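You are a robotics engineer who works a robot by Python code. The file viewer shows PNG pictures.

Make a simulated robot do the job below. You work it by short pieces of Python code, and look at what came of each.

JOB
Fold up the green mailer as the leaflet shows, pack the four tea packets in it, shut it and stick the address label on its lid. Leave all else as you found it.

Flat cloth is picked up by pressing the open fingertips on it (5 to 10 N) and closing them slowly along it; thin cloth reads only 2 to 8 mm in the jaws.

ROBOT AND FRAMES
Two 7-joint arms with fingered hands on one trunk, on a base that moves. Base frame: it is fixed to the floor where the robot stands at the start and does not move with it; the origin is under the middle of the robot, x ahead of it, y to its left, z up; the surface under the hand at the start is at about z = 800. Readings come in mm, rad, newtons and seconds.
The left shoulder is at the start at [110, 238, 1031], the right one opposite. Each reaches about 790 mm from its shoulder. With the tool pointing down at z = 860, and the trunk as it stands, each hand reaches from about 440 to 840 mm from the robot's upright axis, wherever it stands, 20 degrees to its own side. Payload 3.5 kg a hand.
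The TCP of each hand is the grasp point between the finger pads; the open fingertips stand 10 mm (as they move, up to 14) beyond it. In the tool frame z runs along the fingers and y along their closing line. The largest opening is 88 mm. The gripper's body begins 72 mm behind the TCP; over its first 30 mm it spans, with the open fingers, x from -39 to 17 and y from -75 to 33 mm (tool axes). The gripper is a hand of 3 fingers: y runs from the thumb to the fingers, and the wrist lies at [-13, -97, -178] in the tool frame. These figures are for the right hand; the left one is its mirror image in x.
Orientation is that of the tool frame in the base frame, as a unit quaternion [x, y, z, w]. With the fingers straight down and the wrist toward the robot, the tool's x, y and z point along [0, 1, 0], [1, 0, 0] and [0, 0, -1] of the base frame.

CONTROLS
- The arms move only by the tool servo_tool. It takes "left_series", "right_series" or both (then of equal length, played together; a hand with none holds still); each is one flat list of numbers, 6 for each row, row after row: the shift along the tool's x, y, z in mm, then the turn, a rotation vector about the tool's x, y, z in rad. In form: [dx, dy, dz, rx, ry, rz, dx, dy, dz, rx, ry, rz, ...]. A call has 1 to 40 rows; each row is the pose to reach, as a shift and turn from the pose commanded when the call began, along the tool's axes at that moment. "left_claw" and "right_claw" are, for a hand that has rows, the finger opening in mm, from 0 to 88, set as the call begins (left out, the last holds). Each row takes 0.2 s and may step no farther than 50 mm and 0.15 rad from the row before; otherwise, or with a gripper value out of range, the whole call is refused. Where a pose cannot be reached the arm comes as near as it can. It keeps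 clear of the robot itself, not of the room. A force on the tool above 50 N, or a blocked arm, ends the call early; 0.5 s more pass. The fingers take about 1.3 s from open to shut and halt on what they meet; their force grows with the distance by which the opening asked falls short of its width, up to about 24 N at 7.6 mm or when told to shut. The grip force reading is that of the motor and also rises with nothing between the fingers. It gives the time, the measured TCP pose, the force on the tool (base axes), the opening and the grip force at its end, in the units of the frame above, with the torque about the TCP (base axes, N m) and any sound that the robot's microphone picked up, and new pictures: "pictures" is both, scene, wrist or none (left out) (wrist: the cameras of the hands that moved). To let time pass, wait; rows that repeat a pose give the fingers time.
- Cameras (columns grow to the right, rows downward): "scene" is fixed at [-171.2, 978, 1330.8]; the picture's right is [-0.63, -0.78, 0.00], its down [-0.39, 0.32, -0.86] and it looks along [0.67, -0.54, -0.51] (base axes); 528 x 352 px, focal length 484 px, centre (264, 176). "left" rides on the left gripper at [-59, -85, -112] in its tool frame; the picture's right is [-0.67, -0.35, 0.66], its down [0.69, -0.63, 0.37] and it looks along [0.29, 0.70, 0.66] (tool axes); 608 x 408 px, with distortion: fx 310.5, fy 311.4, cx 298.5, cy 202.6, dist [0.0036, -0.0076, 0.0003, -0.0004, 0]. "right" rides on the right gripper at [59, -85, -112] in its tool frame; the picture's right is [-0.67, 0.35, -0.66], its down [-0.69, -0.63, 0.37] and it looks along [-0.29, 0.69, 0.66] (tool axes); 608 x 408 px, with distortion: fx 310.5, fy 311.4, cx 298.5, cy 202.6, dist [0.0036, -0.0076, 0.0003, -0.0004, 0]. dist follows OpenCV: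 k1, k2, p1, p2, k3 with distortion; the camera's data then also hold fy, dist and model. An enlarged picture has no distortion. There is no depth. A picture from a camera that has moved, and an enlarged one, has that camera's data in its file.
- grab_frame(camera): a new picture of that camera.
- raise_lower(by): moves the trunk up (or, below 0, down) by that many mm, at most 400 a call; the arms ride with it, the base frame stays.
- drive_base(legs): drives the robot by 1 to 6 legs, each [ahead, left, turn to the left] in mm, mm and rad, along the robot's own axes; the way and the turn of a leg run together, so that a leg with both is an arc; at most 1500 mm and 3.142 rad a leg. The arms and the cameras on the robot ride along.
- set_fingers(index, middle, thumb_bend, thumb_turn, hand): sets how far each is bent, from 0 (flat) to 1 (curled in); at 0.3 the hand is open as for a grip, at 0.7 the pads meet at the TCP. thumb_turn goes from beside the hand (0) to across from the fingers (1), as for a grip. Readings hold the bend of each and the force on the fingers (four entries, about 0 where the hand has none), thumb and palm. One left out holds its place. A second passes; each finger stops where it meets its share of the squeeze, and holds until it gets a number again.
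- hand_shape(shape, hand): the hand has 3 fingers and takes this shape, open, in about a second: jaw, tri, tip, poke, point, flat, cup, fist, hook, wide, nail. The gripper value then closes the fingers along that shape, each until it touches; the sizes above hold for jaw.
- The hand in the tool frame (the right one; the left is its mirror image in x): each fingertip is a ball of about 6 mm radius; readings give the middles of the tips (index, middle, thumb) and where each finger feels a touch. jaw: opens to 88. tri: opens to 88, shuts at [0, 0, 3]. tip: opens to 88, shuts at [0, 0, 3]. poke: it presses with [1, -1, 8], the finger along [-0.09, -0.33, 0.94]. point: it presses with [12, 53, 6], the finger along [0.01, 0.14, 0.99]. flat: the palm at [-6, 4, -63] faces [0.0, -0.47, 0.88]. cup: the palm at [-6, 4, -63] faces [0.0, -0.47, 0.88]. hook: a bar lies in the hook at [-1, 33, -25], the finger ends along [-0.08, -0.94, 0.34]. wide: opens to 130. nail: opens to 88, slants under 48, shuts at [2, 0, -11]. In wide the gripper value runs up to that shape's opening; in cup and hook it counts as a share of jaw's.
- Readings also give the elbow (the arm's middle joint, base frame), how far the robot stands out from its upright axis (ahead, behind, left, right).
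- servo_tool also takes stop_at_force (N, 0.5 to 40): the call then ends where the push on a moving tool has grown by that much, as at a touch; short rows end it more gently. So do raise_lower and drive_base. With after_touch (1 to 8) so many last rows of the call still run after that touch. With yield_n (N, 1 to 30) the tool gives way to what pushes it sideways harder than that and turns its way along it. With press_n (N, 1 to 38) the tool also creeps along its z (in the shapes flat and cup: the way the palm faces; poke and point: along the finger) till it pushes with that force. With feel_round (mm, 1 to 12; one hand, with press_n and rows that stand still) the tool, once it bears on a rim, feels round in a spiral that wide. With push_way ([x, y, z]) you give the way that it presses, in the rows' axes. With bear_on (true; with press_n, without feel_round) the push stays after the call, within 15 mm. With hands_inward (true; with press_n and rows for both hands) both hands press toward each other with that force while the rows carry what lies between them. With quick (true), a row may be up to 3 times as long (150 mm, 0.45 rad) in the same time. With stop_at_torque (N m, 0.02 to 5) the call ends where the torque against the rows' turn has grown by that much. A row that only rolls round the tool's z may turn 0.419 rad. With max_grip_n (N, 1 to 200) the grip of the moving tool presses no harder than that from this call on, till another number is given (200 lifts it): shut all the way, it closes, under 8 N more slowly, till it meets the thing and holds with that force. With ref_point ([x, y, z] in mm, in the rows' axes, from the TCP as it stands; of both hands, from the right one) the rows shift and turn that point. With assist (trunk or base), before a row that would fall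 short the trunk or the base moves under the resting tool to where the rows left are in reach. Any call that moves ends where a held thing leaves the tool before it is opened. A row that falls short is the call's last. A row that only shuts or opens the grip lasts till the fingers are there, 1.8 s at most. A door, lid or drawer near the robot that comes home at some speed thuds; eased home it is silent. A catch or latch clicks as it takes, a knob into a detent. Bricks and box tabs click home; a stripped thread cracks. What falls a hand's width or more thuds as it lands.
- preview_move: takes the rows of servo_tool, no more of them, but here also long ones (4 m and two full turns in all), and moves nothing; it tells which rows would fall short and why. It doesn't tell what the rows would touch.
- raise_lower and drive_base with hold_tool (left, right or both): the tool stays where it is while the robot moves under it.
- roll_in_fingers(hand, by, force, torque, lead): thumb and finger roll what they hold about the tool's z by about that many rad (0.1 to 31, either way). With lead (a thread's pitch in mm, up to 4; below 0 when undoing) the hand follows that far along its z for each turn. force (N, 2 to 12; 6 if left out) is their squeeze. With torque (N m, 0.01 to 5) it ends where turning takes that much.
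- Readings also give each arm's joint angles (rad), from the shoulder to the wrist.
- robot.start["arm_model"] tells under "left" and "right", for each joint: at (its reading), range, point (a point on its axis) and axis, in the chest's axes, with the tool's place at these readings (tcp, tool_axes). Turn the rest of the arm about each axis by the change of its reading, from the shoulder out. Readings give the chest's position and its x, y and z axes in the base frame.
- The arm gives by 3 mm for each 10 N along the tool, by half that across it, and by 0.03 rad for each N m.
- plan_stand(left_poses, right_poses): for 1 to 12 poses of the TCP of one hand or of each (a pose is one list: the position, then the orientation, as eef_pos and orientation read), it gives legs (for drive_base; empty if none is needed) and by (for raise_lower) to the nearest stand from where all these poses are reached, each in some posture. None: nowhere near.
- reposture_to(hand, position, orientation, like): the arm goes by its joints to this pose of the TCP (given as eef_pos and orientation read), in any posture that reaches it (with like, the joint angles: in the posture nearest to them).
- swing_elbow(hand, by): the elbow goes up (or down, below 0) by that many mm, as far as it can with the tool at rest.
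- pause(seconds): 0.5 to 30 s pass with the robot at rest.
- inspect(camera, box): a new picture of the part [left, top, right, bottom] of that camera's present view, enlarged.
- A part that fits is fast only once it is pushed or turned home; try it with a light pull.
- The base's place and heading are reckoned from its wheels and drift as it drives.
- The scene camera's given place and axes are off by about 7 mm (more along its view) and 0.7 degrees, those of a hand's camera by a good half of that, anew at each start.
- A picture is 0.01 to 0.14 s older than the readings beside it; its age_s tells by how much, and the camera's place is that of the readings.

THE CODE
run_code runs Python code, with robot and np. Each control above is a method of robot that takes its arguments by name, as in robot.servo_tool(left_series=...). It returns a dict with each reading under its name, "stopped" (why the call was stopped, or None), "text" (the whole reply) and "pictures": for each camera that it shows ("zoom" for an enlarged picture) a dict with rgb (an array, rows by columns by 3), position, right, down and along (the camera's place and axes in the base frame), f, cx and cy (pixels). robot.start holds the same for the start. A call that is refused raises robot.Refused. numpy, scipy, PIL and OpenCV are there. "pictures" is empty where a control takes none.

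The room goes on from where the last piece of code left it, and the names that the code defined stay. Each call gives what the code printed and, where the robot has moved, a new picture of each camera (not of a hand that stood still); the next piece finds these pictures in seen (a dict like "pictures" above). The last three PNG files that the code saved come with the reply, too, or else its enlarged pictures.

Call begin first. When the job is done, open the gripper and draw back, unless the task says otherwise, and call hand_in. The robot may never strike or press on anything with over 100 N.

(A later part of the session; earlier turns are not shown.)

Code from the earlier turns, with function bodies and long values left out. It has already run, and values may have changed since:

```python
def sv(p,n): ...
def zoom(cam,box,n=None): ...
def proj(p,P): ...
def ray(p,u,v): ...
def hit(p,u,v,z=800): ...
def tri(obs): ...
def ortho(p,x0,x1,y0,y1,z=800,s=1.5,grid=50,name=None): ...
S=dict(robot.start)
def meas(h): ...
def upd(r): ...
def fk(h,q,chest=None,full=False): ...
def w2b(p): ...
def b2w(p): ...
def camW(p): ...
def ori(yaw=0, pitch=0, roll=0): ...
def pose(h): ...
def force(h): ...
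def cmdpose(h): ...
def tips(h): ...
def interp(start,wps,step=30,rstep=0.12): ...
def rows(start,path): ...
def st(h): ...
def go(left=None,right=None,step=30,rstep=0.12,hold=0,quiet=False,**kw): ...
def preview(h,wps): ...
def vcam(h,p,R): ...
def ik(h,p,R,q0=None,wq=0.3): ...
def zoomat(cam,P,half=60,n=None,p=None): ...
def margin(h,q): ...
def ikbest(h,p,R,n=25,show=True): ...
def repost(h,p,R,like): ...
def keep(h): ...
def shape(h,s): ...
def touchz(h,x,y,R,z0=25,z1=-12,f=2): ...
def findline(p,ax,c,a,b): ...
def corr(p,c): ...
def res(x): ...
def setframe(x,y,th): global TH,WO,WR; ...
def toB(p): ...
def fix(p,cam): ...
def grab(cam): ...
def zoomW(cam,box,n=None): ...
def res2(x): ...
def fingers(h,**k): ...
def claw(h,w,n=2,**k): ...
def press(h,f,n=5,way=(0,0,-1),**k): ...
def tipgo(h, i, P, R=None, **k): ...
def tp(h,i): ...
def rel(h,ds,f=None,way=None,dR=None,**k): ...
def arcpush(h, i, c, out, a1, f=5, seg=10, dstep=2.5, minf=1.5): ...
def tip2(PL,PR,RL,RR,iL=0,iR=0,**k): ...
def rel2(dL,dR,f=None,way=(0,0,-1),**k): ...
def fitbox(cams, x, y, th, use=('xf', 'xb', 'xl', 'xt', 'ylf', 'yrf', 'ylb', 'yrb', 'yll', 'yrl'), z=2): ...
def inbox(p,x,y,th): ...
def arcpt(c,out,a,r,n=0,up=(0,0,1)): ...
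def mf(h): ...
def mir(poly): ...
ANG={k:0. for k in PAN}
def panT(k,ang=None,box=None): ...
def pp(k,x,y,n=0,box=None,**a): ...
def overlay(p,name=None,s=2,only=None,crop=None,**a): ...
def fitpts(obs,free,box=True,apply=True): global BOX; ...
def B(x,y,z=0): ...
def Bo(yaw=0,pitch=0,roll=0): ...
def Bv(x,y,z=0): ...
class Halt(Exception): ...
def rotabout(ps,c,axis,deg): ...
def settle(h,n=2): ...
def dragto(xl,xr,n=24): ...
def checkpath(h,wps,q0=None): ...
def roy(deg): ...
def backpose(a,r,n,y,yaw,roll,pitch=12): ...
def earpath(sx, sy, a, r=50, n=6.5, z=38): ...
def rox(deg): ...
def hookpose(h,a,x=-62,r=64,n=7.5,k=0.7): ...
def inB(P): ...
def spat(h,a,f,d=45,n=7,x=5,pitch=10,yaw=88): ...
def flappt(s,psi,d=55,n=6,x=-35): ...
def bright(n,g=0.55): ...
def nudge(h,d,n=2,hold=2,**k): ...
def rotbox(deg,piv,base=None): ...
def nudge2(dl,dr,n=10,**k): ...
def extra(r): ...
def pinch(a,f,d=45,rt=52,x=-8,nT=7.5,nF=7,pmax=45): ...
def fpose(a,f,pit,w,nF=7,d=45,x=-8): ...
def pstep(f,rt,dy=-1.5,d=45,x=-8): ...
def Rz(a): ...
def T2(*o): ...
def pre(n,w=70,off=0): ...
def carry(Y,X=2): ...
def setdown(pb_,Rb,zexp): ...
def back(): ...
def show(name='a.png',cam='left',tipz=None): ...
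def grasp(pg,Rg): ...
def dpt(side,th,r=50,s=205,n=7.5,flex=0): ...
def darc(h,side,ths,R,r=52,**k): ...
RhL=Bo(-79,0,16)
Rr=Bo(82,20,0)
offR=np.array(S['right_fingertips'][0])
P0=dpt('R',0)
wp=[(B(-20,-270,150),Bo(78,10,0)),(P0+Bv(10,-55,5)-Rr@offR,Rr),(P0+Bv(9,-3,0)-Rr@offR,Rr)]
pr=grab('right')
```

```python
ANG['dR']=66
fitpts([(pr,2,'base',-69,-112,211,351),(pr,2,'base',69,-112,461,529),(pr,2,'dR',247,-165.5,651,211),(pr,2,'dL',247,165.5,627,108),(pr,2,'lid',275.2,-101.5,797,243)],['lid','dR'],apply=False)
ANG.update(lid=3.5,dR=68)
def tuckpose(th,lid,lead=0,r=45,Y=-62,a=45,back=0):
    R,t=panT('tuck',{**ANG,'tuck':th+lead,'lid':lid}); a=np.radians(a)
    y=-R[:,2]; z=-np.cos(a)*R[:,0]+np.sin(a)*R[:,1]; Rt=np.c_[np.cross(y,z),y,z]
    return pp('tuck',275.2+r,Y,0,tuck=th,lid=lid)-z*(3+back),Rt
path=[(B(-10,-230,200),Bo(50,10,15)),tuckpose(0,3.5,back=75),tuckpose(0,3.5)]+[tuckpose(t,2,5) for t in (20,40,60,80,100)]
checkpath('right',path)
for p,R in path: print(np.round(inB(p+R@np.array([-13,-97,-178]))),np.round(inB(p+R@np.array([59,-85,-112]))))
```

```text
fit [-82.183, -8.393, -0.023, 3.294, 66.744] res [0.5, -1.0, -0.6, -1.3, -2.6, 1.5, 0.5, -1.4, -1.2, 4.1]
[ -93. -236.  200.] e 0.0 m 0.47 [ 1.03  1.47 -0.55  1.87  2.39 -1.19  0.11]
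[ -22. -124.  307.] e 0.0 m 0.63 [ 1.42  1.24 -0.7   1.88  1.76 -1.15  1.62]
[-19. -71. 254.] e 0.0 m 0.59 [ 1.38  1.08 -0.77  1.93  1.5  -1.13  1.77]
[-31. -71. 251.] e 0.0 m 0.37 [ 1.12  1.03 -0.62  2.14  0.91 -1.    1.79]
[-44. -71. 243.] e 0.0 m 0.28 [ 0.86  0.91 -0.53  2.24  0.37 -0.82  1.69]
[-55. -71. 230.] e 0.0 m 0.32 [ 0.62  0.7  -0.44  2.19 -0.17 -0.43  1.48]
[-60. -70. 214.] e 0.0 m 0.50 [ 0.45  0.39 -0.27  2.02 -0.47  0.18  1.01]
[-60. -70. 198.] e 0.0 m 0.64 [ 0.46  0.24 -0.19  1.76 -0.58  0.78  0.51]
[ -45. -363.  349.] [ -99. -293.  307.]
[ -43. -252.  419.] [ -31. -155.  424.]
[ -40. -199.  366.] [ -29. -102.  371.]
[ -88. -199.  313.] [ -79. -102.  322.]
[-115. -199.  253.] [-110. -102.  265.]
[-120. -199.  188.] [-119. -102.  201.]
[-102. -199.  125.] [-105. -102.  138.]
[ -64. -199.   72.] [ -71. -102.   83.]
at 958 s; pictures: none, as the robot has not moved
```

```python
BOX=np.array([-81.3,-7.5,-0.02]); ANG.update(lid=3.3,dR=67)
TP=[(10,4,8),(20,3,8),(30,1,7),(40,-1,6),(55,-5,4),(70,-9,2),(85,-13,0),(100,-16,-2)]
for t,l,ld in TP[-3:]:
    p,R=tuckpose(t,l,ld,a=50); print(np.round(inB(p+R@np.array([-13,-97,-178]))),np.round(inB(p+R@np.array([59,-85,-112]))))
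go(right=(B(-10,-250,200),Bo(55,10,12)),step=25)
shape('right','jaw')
go(right=[(B(20,-190,290),Bo(20,5,35)),tuckpose(0,3.3,back=60,a=50)],step=25,rstep=0.1,right_claw=36,hold=2)
pr=grab('right'); overlay(pr,'a.png',only=['lid','tuck','dL','dR','back','base'])
zoomat('scene',B(60,-50,240),60,'b.png'); bright('b.png')
```

```text
[ -85. -209.  192.] [ -91. -112.  208.]
[ -72. -209.  160.] [ -81. -112.  176.]
[ -56. -209.  127.] [ -67. -112.  141.]
right p [ -96.6 -256.8  200.8] z [-0.07  0.26 -0.96] y [0.58 0.8  0.18] F [ 0.4  0.3 -0.1] w 0.0 ff [0.1, 0.1, 0.0, 0.0, 0.0, 0.0] point q [1.01, 1.52, -0.55, 1.84, 2.49, -1.23, -0.06]
right jaw [[4.8, 50.2, 2.0], [-9.0, 45.9, 4.6], [1.4, -46.6, 2.0]] [0.3, 0.34, 0.33, 0.97]
right p [ -22.  -119.1  290.5] z [ 0.04  0.76 -0.64] y [ 1.   -0.02  0.04] F [ 0.3 -0.2 -0.5] w 36.1 ff [0.0, 0.1, 0.0, 0.1, 0.0, 0.0] jaw q [1.48, 1.33, -0.88, 1.94, 1.71, -0.88, 1.61]
at 964 s; pictures: scene, right, a.png, b.png
```

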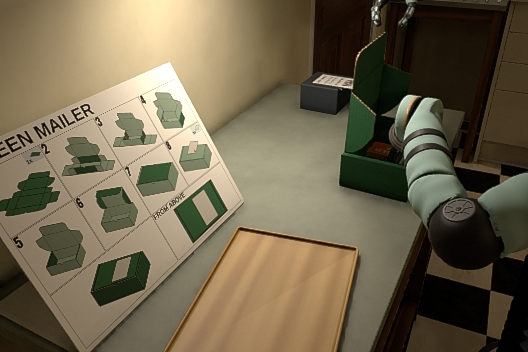

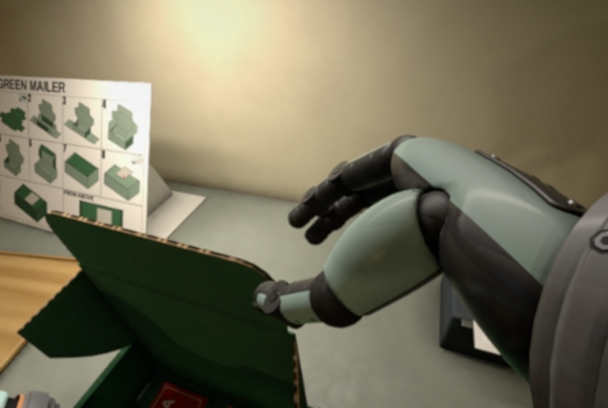

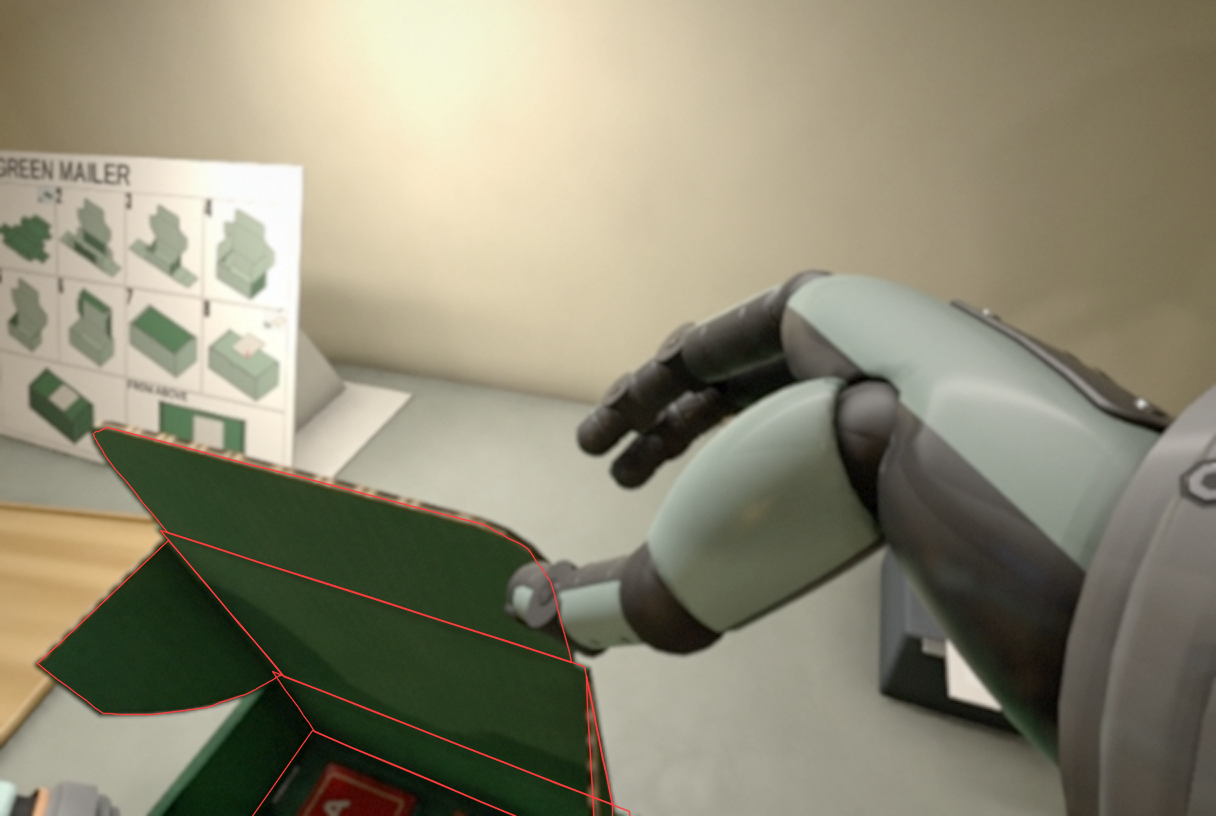

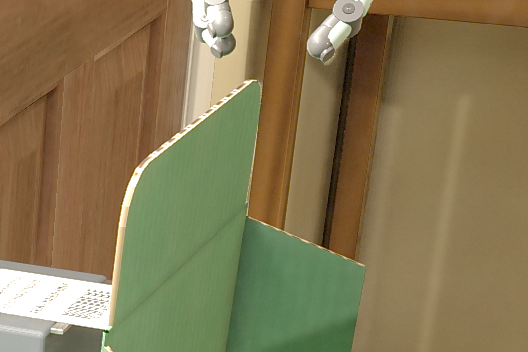

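```python
go(right=tuckpose(0,3.3,a=50),step=12,hold=1)
claw('right',0,6,max_grip_n=200)
print(S['right_touch'],np.round(force('right'),1))
for t,l,ld in TP[:3]:
    go(right=tuckpose(t,l,ld,a=50),step=4,rstep=0.06,hold=1); print(t,S['right_wrist_torque'],np.round(force('left'),1))
pr=grab('right'); overlay(pr,'a.png',only=['lid','tuck','dL','dR','back','base'],tuck=30,lid=1)
zoomat('scene',B(50,30,200),75,'b.png'); bright('b.png')
```

```text
right p [-21.7 -73.6 253.7] z [ 0.04  0.76 -0.64] y [ 1.   -0.02  0.04] F [ 0.5 -0.1  0.1] w 36.1 ff [0.0, 0.1, 0.0, 0.1, 0.0, 0.0] jaw q [1.48, 1.21, -0.96, 1.97, 1.46, -0.86, 1.8]
right w 0.2 [[4.8, 1.8, 2.9], [-8.1, 2.4, 1.7], [1.1, -8.4, 1.7]] [15.9, 6.4, 0.1, 0.0, 22.1, 0.1]
[[5.2, -1.1, 2.5], [-7.9, -0.6, 1.4], [0.8, -4.2, 1.5]] [ 1.  -0.7 -1.1]
right p [-29.6 -73.1 254.6] z [ 0.25  0.76 -0.6 ] y [ 0.93 -0.02  0.36] F [-0.2 -2.2 -0.5] w 0.2 ff [17.5, 8.0, 0.0, 0.0, 24.1, 0.0] jaw q [1.27, 1.2, -0.83, 2.13, 0.9, -0.78, 1.96]
10 [-0.02, 0.02, -0.02] [-0.1  0.7 17. ]
right p [-36.6 -74.1 253. ] z [ 0.34  0.76 -0.55] y [ 0.86 -0.02  0.5 ] F [-1.3 -1.8  5.7] w 0.2 ff [19.0, 4.9, 0.0, 0.0, 23.5, 0.1] jaw q [1.14, 1.16, -0.75, 2.19, 0.64, -0.76, 1.98]
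20 [-0.02, 0.1, 0.04] [ 0.5  0.9 18.6]
right p [-39.  -73.3 250.2] z [ 0.4   0.76 -0.52] y [ 0.8  -0.01  0.6 ] F [-2.  -2.2 12.3] w 0.2 ff [20.1, 5.5, 0.0, 0.0, 24.3, 0.0] jaw q [1.05, 1.12, -0.7, 2.2, 0.47, -0.72, 1.95]
30 [-0.02, 0.12, 0.02] [ 0.8 -0.1 18.3]
at 972 s; pictures: scene, right, a.png, b.png
```

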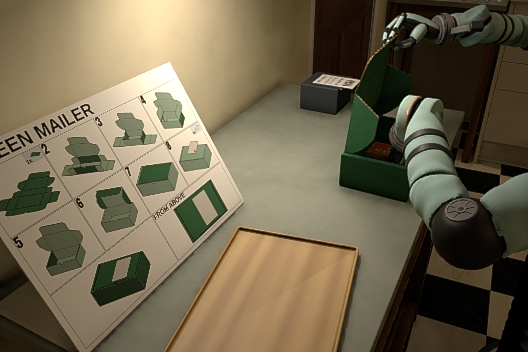

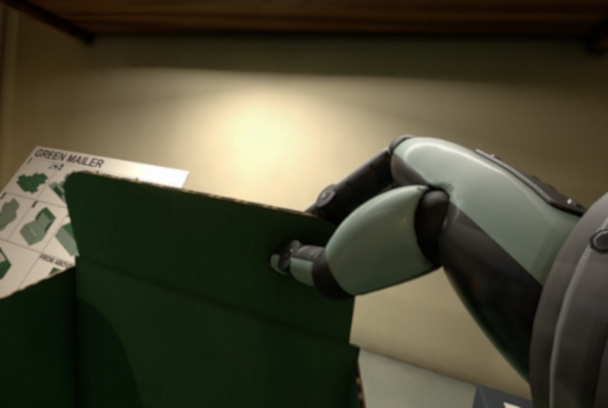

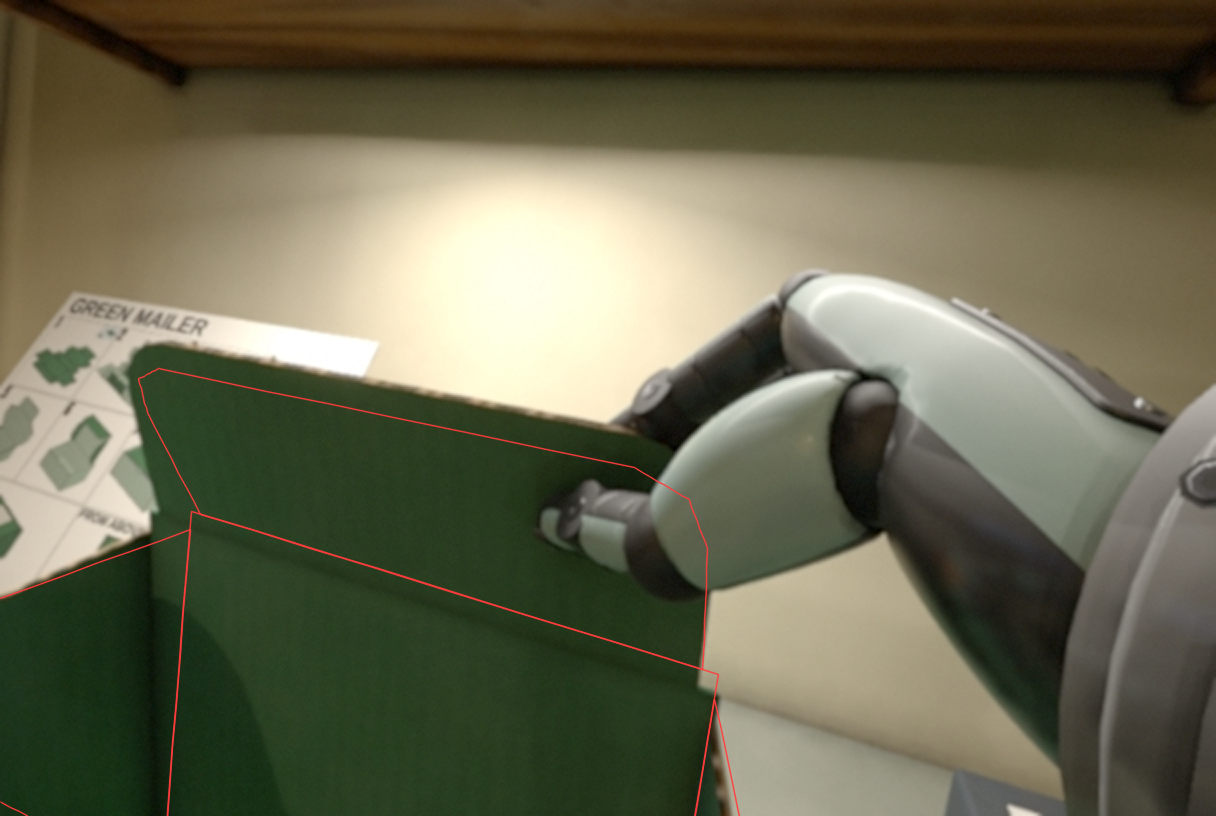

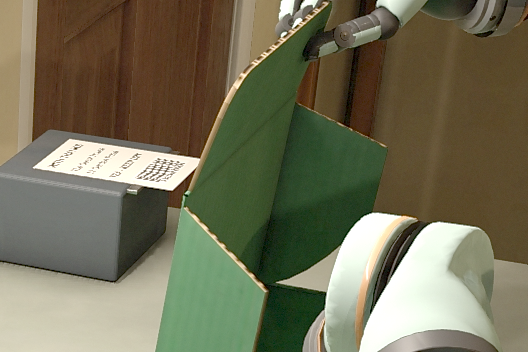

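```python
for t,l,ld in [(35,0,2),(40,-1,0),(47,-3,0)]:
    go(right=tuckpose(t,l,ld,a=50),step=3,rstep=0.06,hold=2); print(t,S['right_wrist_torque'],np.round(force('left'),1))
    if np.linalg.norm(force('right'))>22: break
pr=grab('right'); overlay(pr,'a.png',only=['lid','tuck','dL','dR','back','base'],tuck=t,lid=l)
zoomat('scene',B(50,30,200),75,'b.png'); bright('b.png')
```

```text
right p [-37.9 -74.  250.3] z [ 0.39  0.76 -0.51] y [ 0.8  -0.02  0.59] F [-1.7 -1.5 14. ] w 0.2 ff [19.9, 6.2, 0.1, 0.1, 24.2, 0.1] jaw q [1.05, 1.12, -0.7, 2.19, 0.48, -0.71, 1.95]
35 [-0.02, 0.06, 0.06] [ 0.2  0.4 18.2]
right p [-36.6 -74.1 247.1] z [ 0.42  0.76 -0.51] y [ 0.79 -0.02  0.62] F [-1.9 -1.5 16.7] w 0.2 ff [20.6, 7.9, 0.0, 0.0, 24.8, 0.0] jaw q [1.03, 1.11, -0.71, 2.19, 0.41, -0.71, 1.96]
40 [-0.11, 0.03, 0.12] [ 1.6  0.3 18. ]
right p [-38.1 -74.3 245.6] z [ 0.46  0.76 -0.47] y [ 0.73 -0.02  0.68] F [-3.3 -0.7 19.4] w 0.2 ff [21.9, 8.5, 0.1, 0.0, 24.3, 0.1] jaw q [0.96, 1.06, -0.67, 2.19, 0.27, -0.67, 1.94]
47 [-0.11, 0.05, 0.12] [ 1.   0.2 16.5]
at 975 s; pictures: scene, right, a.png, b.png
```

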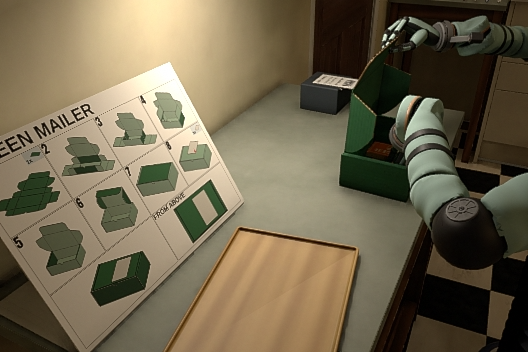

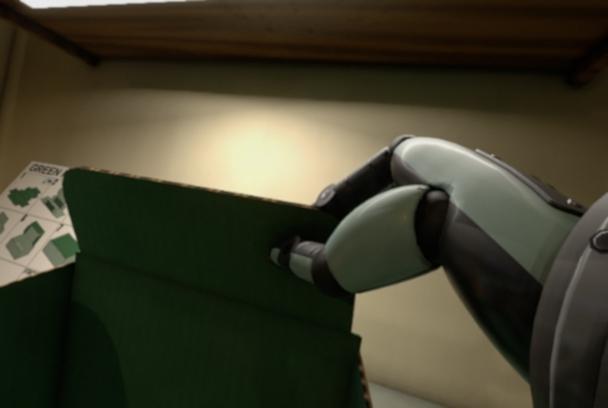

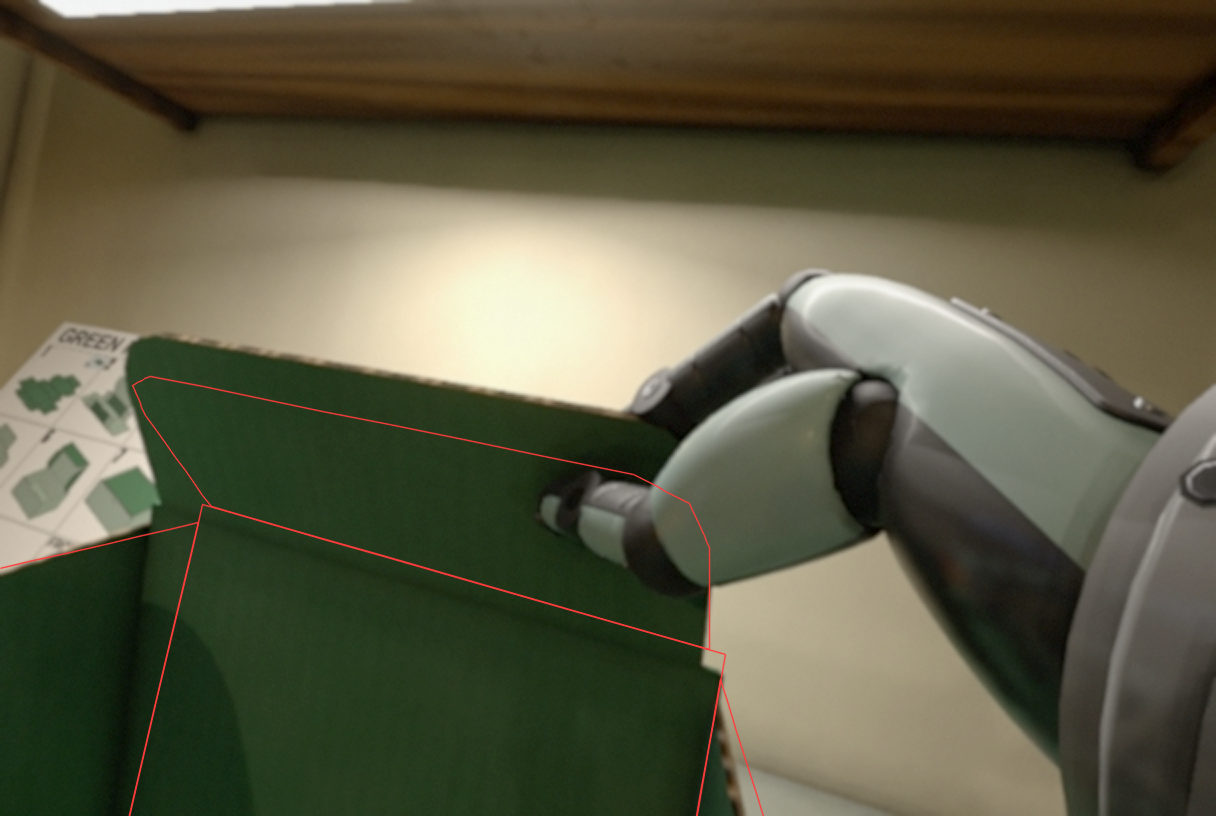

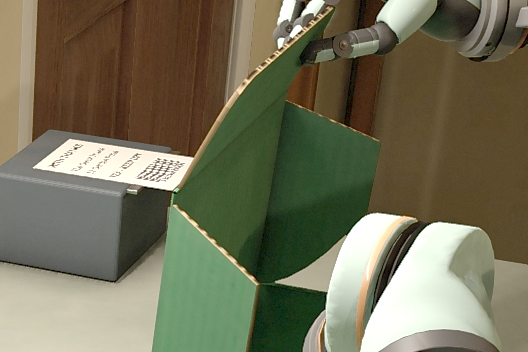

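```python
ANG['tuck']=28
fitpts([(pr,2,'tuck',275.2,97,157,503),(pr,2,'lid',275.2,-101.5,722,676),(pr,2,'tuck',342,78,160,335),(pr,2,'tuck',336,91,131,343)],['lid','tuck'],box=False,apply=False)
for l,t in [(2,28),(3,30),(4,25)]:
    R,tt=panT('tuck',{**ANG,'lid':l,'tuck':t}); print(l,t,np.round((tips('right')-tt)@R-[275.2,0,0],1).tolist())
print(S['right_touch'],S['right_fingertips'])
```

```text
fit [5.556, 17.601] res [1.6, 4.4, -3.5, 1.4, -0.8, -0.2, 1.3, 2.5]
2 28 [[46.8, -59.0, -4.4], [36.5, -69.2, -3.5], [47.1, -62.3, 5.1]]
3 30 [[45.4, -59.0, -8.8], [35.1, -69.2, -7.4], [46.1, -62.3, 0.6]]
4 25 [[44.9, -59.0, -7.7], [34.5, -69.2, -7.1], [45.0, -62.3, 1.7]]
[[5.7, 2.5, 2.5], [-7.9, 0.5, 2.9], [3.9, -0.3, 1.7]] [[5.0, 6.0, 4.9], [-9.1, 2.7, 3.4], [4.8, -3.1, 0.7]]
at 975 s; pictures: none, as the robot has not moved
```

```python
def sideview(name='b.png',P=None,half=75,**a):
    z=zoomat('scene',B(50,30,200) if P is None else P,half); overlay(z,name,only=['lid','tuck','dL','dR','back','sL','front'],**a); return z
z=sideview(lid=3,tuck=27)
def ang2(a,b): d=np.array(b,float)-a; return np.degrees(np.arctan2(d[0],-d[1]))
print('seen lid',ang2((152,350),(174,205)),'tuck',ang2((176,192),(236,90)))
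for l in (0,3,6): print('lid',l,round(ang2(proj(z,pp('lid',180,101.5,lid=l)),proj(z,pp('lid',268,101.5,lid=l))),1))
for t in (20,25,30,35): print('abs',t,round(ang2(proj(z,pp('tuck',276,97,lid=3,tuck=t-3)),proj(z,pp('tuck',325,96,lid=3,tuck=t-3))),1))
```

```text
seen lid 8.62735314406524 tuck 30.46554491945988
lid 0 4.9
lid 3 8.1
lid 6 11.5
abs 20 26.1
abs 25 31.3
abs 30 36.6
abs 35 41.9
at 975 s; pictures: b.png
```

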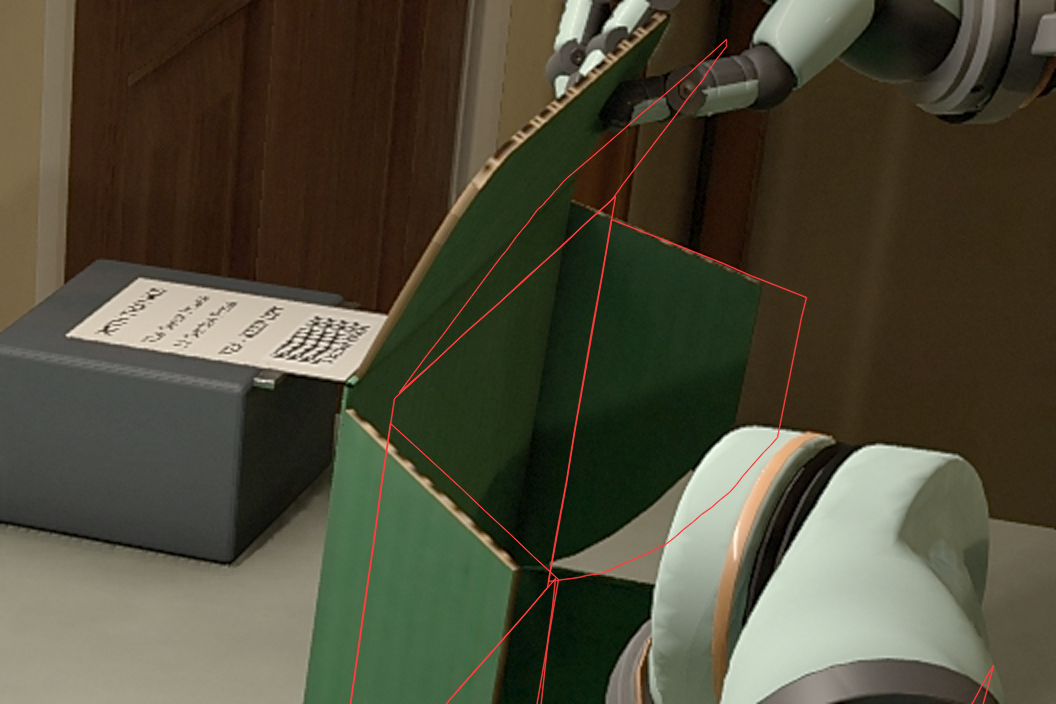

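```python
HG=lambda: pp('lid',141.6,0)
def polar(P):
    d=inB(P)-inB(HG()); return np.hypot(d[0],d[2]),np.degrees(np.arctan2(-d[0],d[2]))
def polpose(rho,al,ab,Y=-62,a=50):
    h=inB(HG()); P=B(h[0]-rho*np.sin(np.radians(al)),Y,h[2]+rho*np.cos(np.radians(al)))
    R=tuckpose(ab,0,0,a=a)[1]; return P-R[:,2]*3,R
p,R=pose('right'); print(polar(p+3*R[:,2])); p,R=cmdpose('right'); print(polar(p+3*R[:,2]))
rho,al=polar(p+3*R[:,2])
for da,ab in [(4,52),(8,60),(12,66)]:
    go(right=polpose(rho+1,al+da,ab),step=4,rstep=0.06,hold=2); print(S['right_wrist_torque'],np.round(force('left'),1))
z=sideview(lid=12,tuck=35)
show('a.png','right');
```

```text
(np.float64(172.31393548164), np.float64(8.078936135187798))
(np.float64(168.48965428306406), np.float64(7.8406802009756325))
right p [-48.3 -73.6 242.3] z [ 0.51  0.76 -0.41] y [ 0.63 -0.01  0.78] F [-3.5 -2.5 13.8] w 0.2 ff [21.9, 7.7, 0.0, 0.0, 24.6, 0.0] jaw q [0.85, 1.0, -0.6, 2.22, 0.06, -0.6, 1.9]
[-0.11, 0.03, 0.09] [ 0.3  1.5 17.3]
right p [-62.  -73.7 237.7] z [ 0.57  0.76 -0.33] y [ 0.51 -0.01  0.86] F [-2.3 -2.7  8.4] w 0.2 ff [21.8, 7.0, 0.0, 0.1, 25.1, 0.1] jaw q [0.72, 0.92, -0.54, 2.24, -0.17, -0.52, 1.84]
[-0.15, 0.1, 0.1] [-0.4  1.6 18.8]
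right p [-70.9 -72.8 234.6] z [ 0.6   0.75 -0.27] y [ 0.43 -0.01  0.9 ] F [-2.1 -3.6  4.9] w 0.2 ff [21.6, 7.1, 0.0, 0.0, 26.1, 0.1] jaw q [0.64, 0.85, -0.51, 2.24, -0.36, -0.44, 1.83]
[-0.15, 0.07, 0.15] [-0.4  1.  18. ]
at 978 s; pictures: scene, right, b.png, a.png
```

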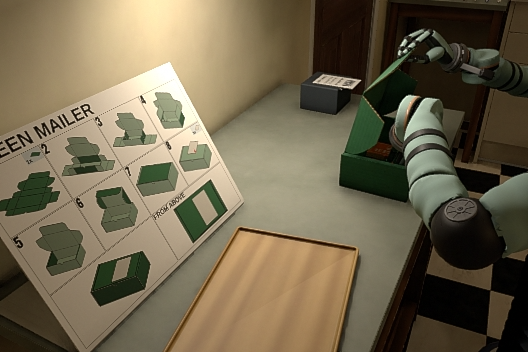

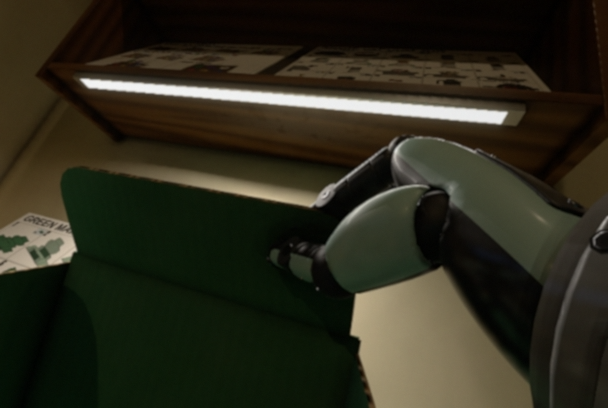

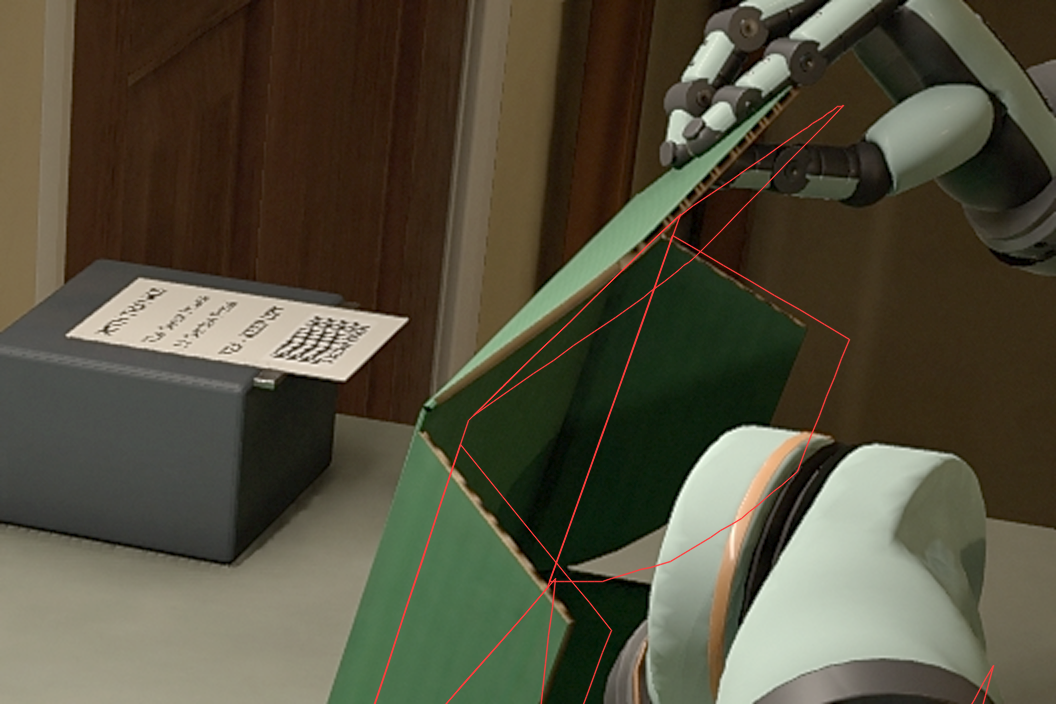

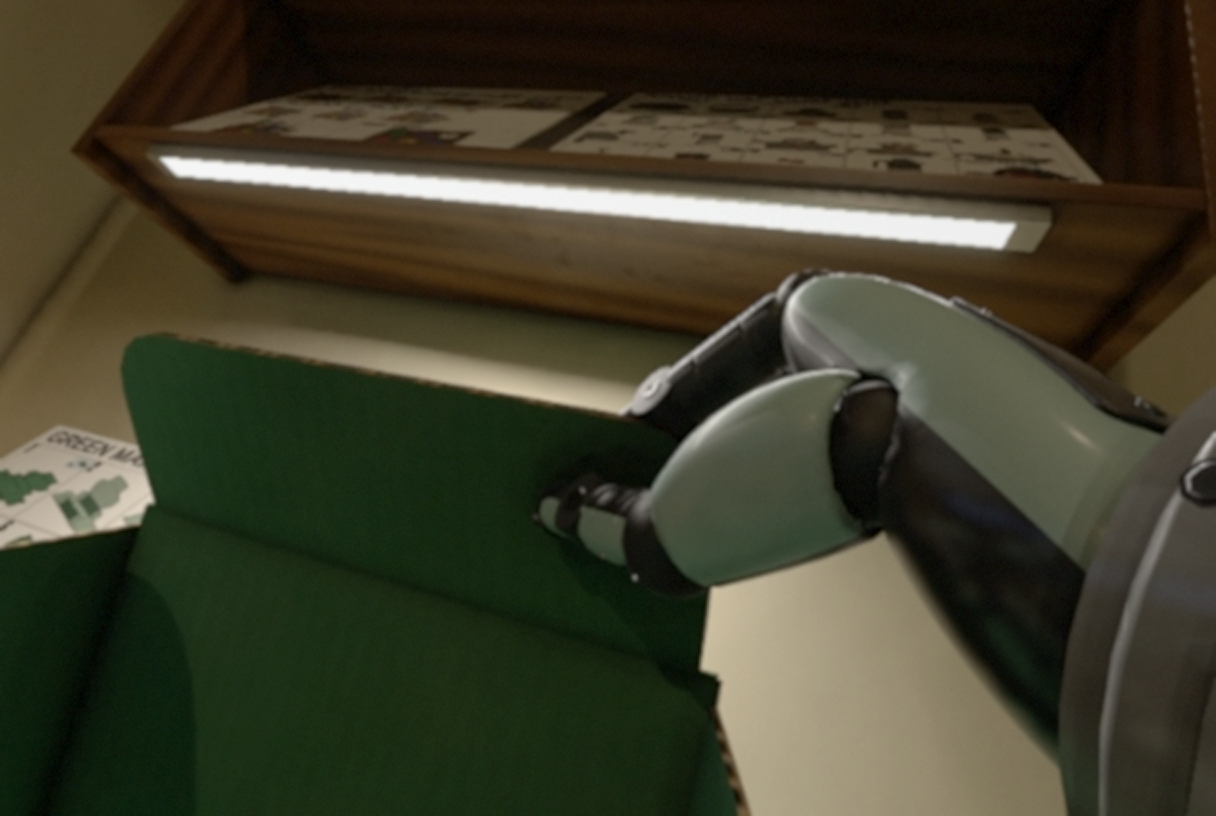

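```python
for t,l,ld in [(45,9,18),(58,3,15),(72,-4,12),(86,-10,7)]:
    go(right=tuckpose(t,l,ld,r=42,a=50),step=4,rstep=0.06,hold=1); print(t,S['right_wrist_torque'],np.round(force('left'),1),np.round(b2w(S['right_elbow'])))
    if np.linalg.norm(force('right'))>18: break
z=sideview(lid=l,tuck=t)
pr=grab('right'); overlay(pr,'a.png',only=['lid','tuck','dL','dR','back','base'],tuck=t,lid=l);
```

```text
right p [-69.1 -73.2 232.3] z [ 0.62  0.76 -0.21] y [ 0.33 -0.01  0.94] F [-2.  -3.8  4.7] w 0.2 ff [22.4, 7.6, 0.1, 0.0, 26.9, 0.0] jaw q [0.58, 0.74, -0.44, 2.18, -0.55, -0.26, 1.78]
45 [-0.21, 0.05, 0.11] [-0.2  0.1 18.6] [-373. -422.   72.]
right p [-57.1 -73.5 229.6] z [ 0.64  0.75 -0.16] y [ 0.25 -0.01  0.97] F [-3.2 -4.3  7.9] w 0.2 ff [20.9, 8.9, 0.0, 0.0, 24.0, 0.1] jaw q [0.55, 0.62, -0.36, 2.1, -0.7, -0.09, 1.71]
58 [-0.07, 0.0, 0.01] [-0.  2. 18.] [-380. -392.   48.]
right p [-40.9 -73.  225.1] z [ 0.65  0.75 -0.13] y [ 0.19 -0.    0.98] F [-1.5 -2.   7.2] w 0.2 ff [20.4, 8.2, 0.1, 0.0, 22.7, 0.0] jaw q [0.54, 0.51, -0.3, 2.01, -0.79, 0.08, 1.62]
72 [-0.01, -0.04, 0.03] [-0.1  1.6 17.8] [-381. -365.   35.]
right p [-31.3 -73.9 218.3] z [ 0.65  0.75 -0.08] y [ 0.13 -0.01  0.99] F [-0.3 -2.3  8.7] w 0.2 ff [19.5, 10.1, 0.0, 0.1, 21.8, 0.1] jaw q [0.52, 0.38, -0.22, 1.92, -0.85, 0.27, 1.47]
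86 [0.09, -0.14, -0.01] [ 0.3  1.4 19.3] [-383. -331.   19.]
at 983 s; pictures: scene, right, b.png, a.png
```

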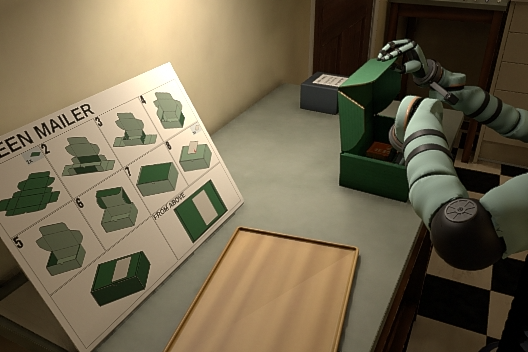

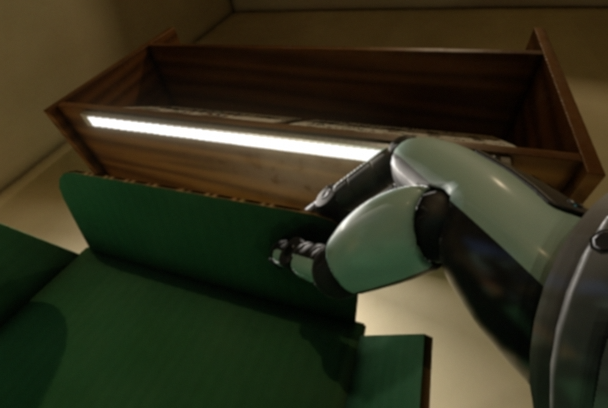

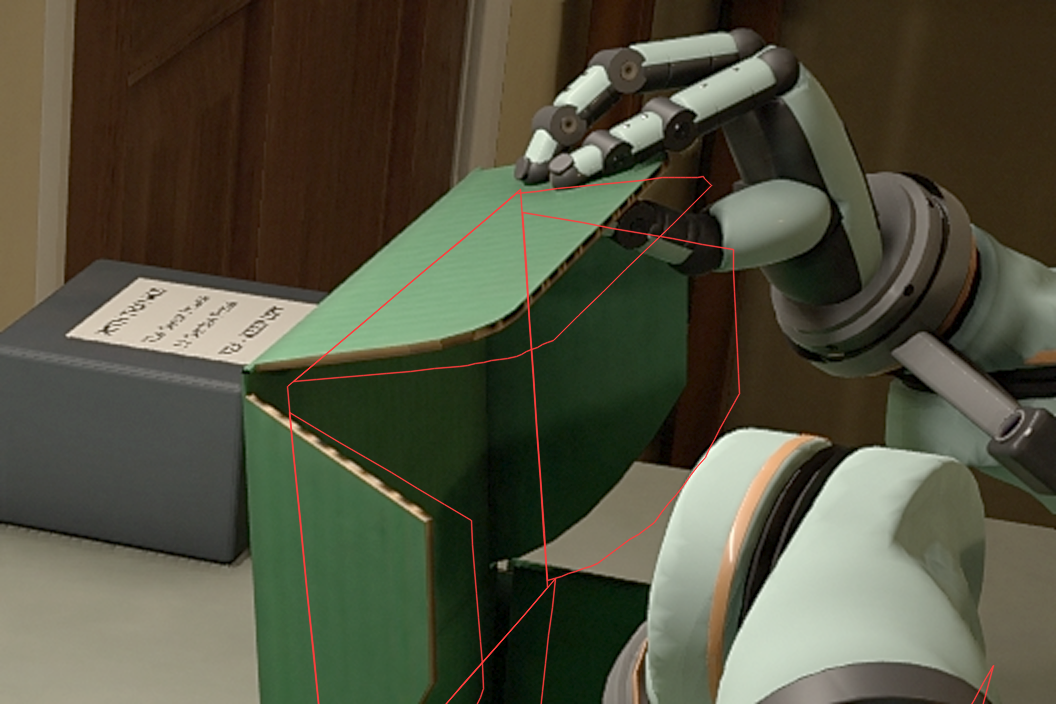

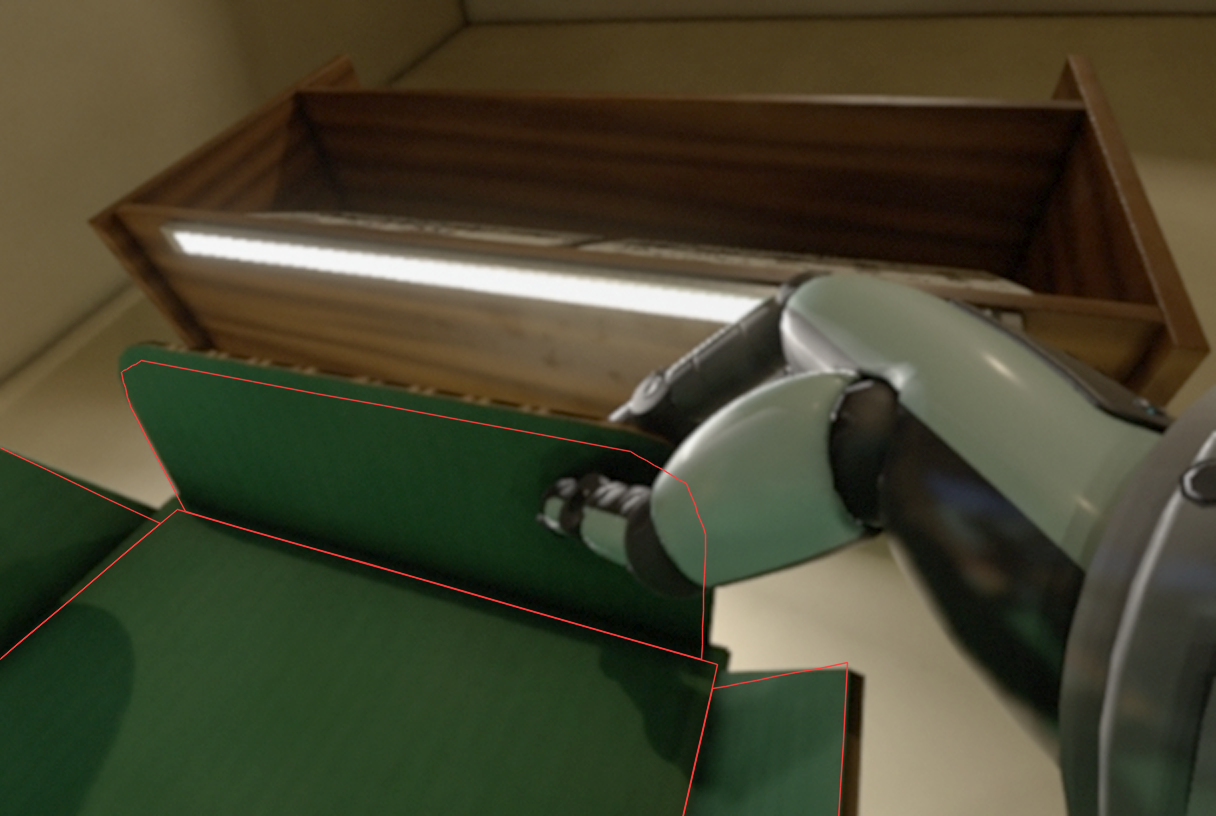

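```python
for t,l,ld in [(95,-11,7),(103,-12,2)]:
    go(right=tuckpose(t,l,ld,r=42,a=50),step=4,rstep=0.06,hold=1); print(t,S['right_wrist_torque'],np.round(force('left'),1),np.round(b2w(S['right_elbow'])))
z=sideview('c.png',lid=l,tuck=t)
go(right=[tuckpose(88,-5,4,r=42,a=50),tuckpose(73,0,3,r=42,a=50)],step=4,rstep=0.06,hold=1)
claw('right',34,5)
go(right=tuckpose(70,0,3,r=42,a=50,back=65),step=12,hold=1)
z=sideview(lid=0,tuck=70)
pr=grab('right'); overlay(pr,'a.png',only=['lid','tuck','dL','dR','back','base'],tuck=70,lid=0);
```

```text
right p [-29.1 -73.8 209.8] z [0.66 0.75 0.  ] y [-0. -0.  1.] F [-1.1 -2.1  8.2] w 0.2 ff [19.3, 11.5, 0.0, 0.0, 22.5, 0.0] jaw q [0.52, 0.23, -0.11, 1.82, -0.94, 0.54, 1.24]
95 [0.11, -0.11, 0.01] [-1.   1.3 17.1] [-394. -293.    7.]
right p [-26.7 -73.2 205.1] z [0.66 0.75 0.02] y [-0.04  0.    1.  ] F [-0.3 -2.4  9. ] w 0.2 ff [17.6, 13.2, 0.1, 0.0, 22.0, 0.1] jaw q [0.52, 0.2, -0.09, 1.78, -0.94, 0.61, 1.15]
103 [0.05, -0.15, 0.01] [ 0.   0.9 17. ] [-389. -280.    4.]
right p [-52.5 -72.9 220.8] z [ 0.63  0.76 -0.17] y [ 0.26 -0.01  0.97] F [ 1.  -1.8  3.8] w 0.2 ff [16.4, 10.5, 0.0, 0.1, 23.4, 0.0] jaw q [0.54, 0.6, -0.36, 2.07, -0.78, -0.05, 1.77]
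right w 34.7 [[4.9, 23.4, 3.0], [-8.8, 23.0, 2.6], [-0.6, -22.7, 1.9]] [0.5, 0.1, 0.1, 0.0, 0.0, 0.1]
right p [ -92.8 -120.7  235.2] z [ 0.63  0.75 -0.2 ] y [ 0.31 -0.    0.95] F [-0.4 -0.5 -0.3] w 34.7 ff [0.0, 0.1, 0.1, 0.0, 0.0, 0.1] jaw q [0.41, 0.82, -0.27, 2.26, -0.63, -0.13, 1.85]
at 991 s; pictures: scene, right, c.png, b.png, a.png
```

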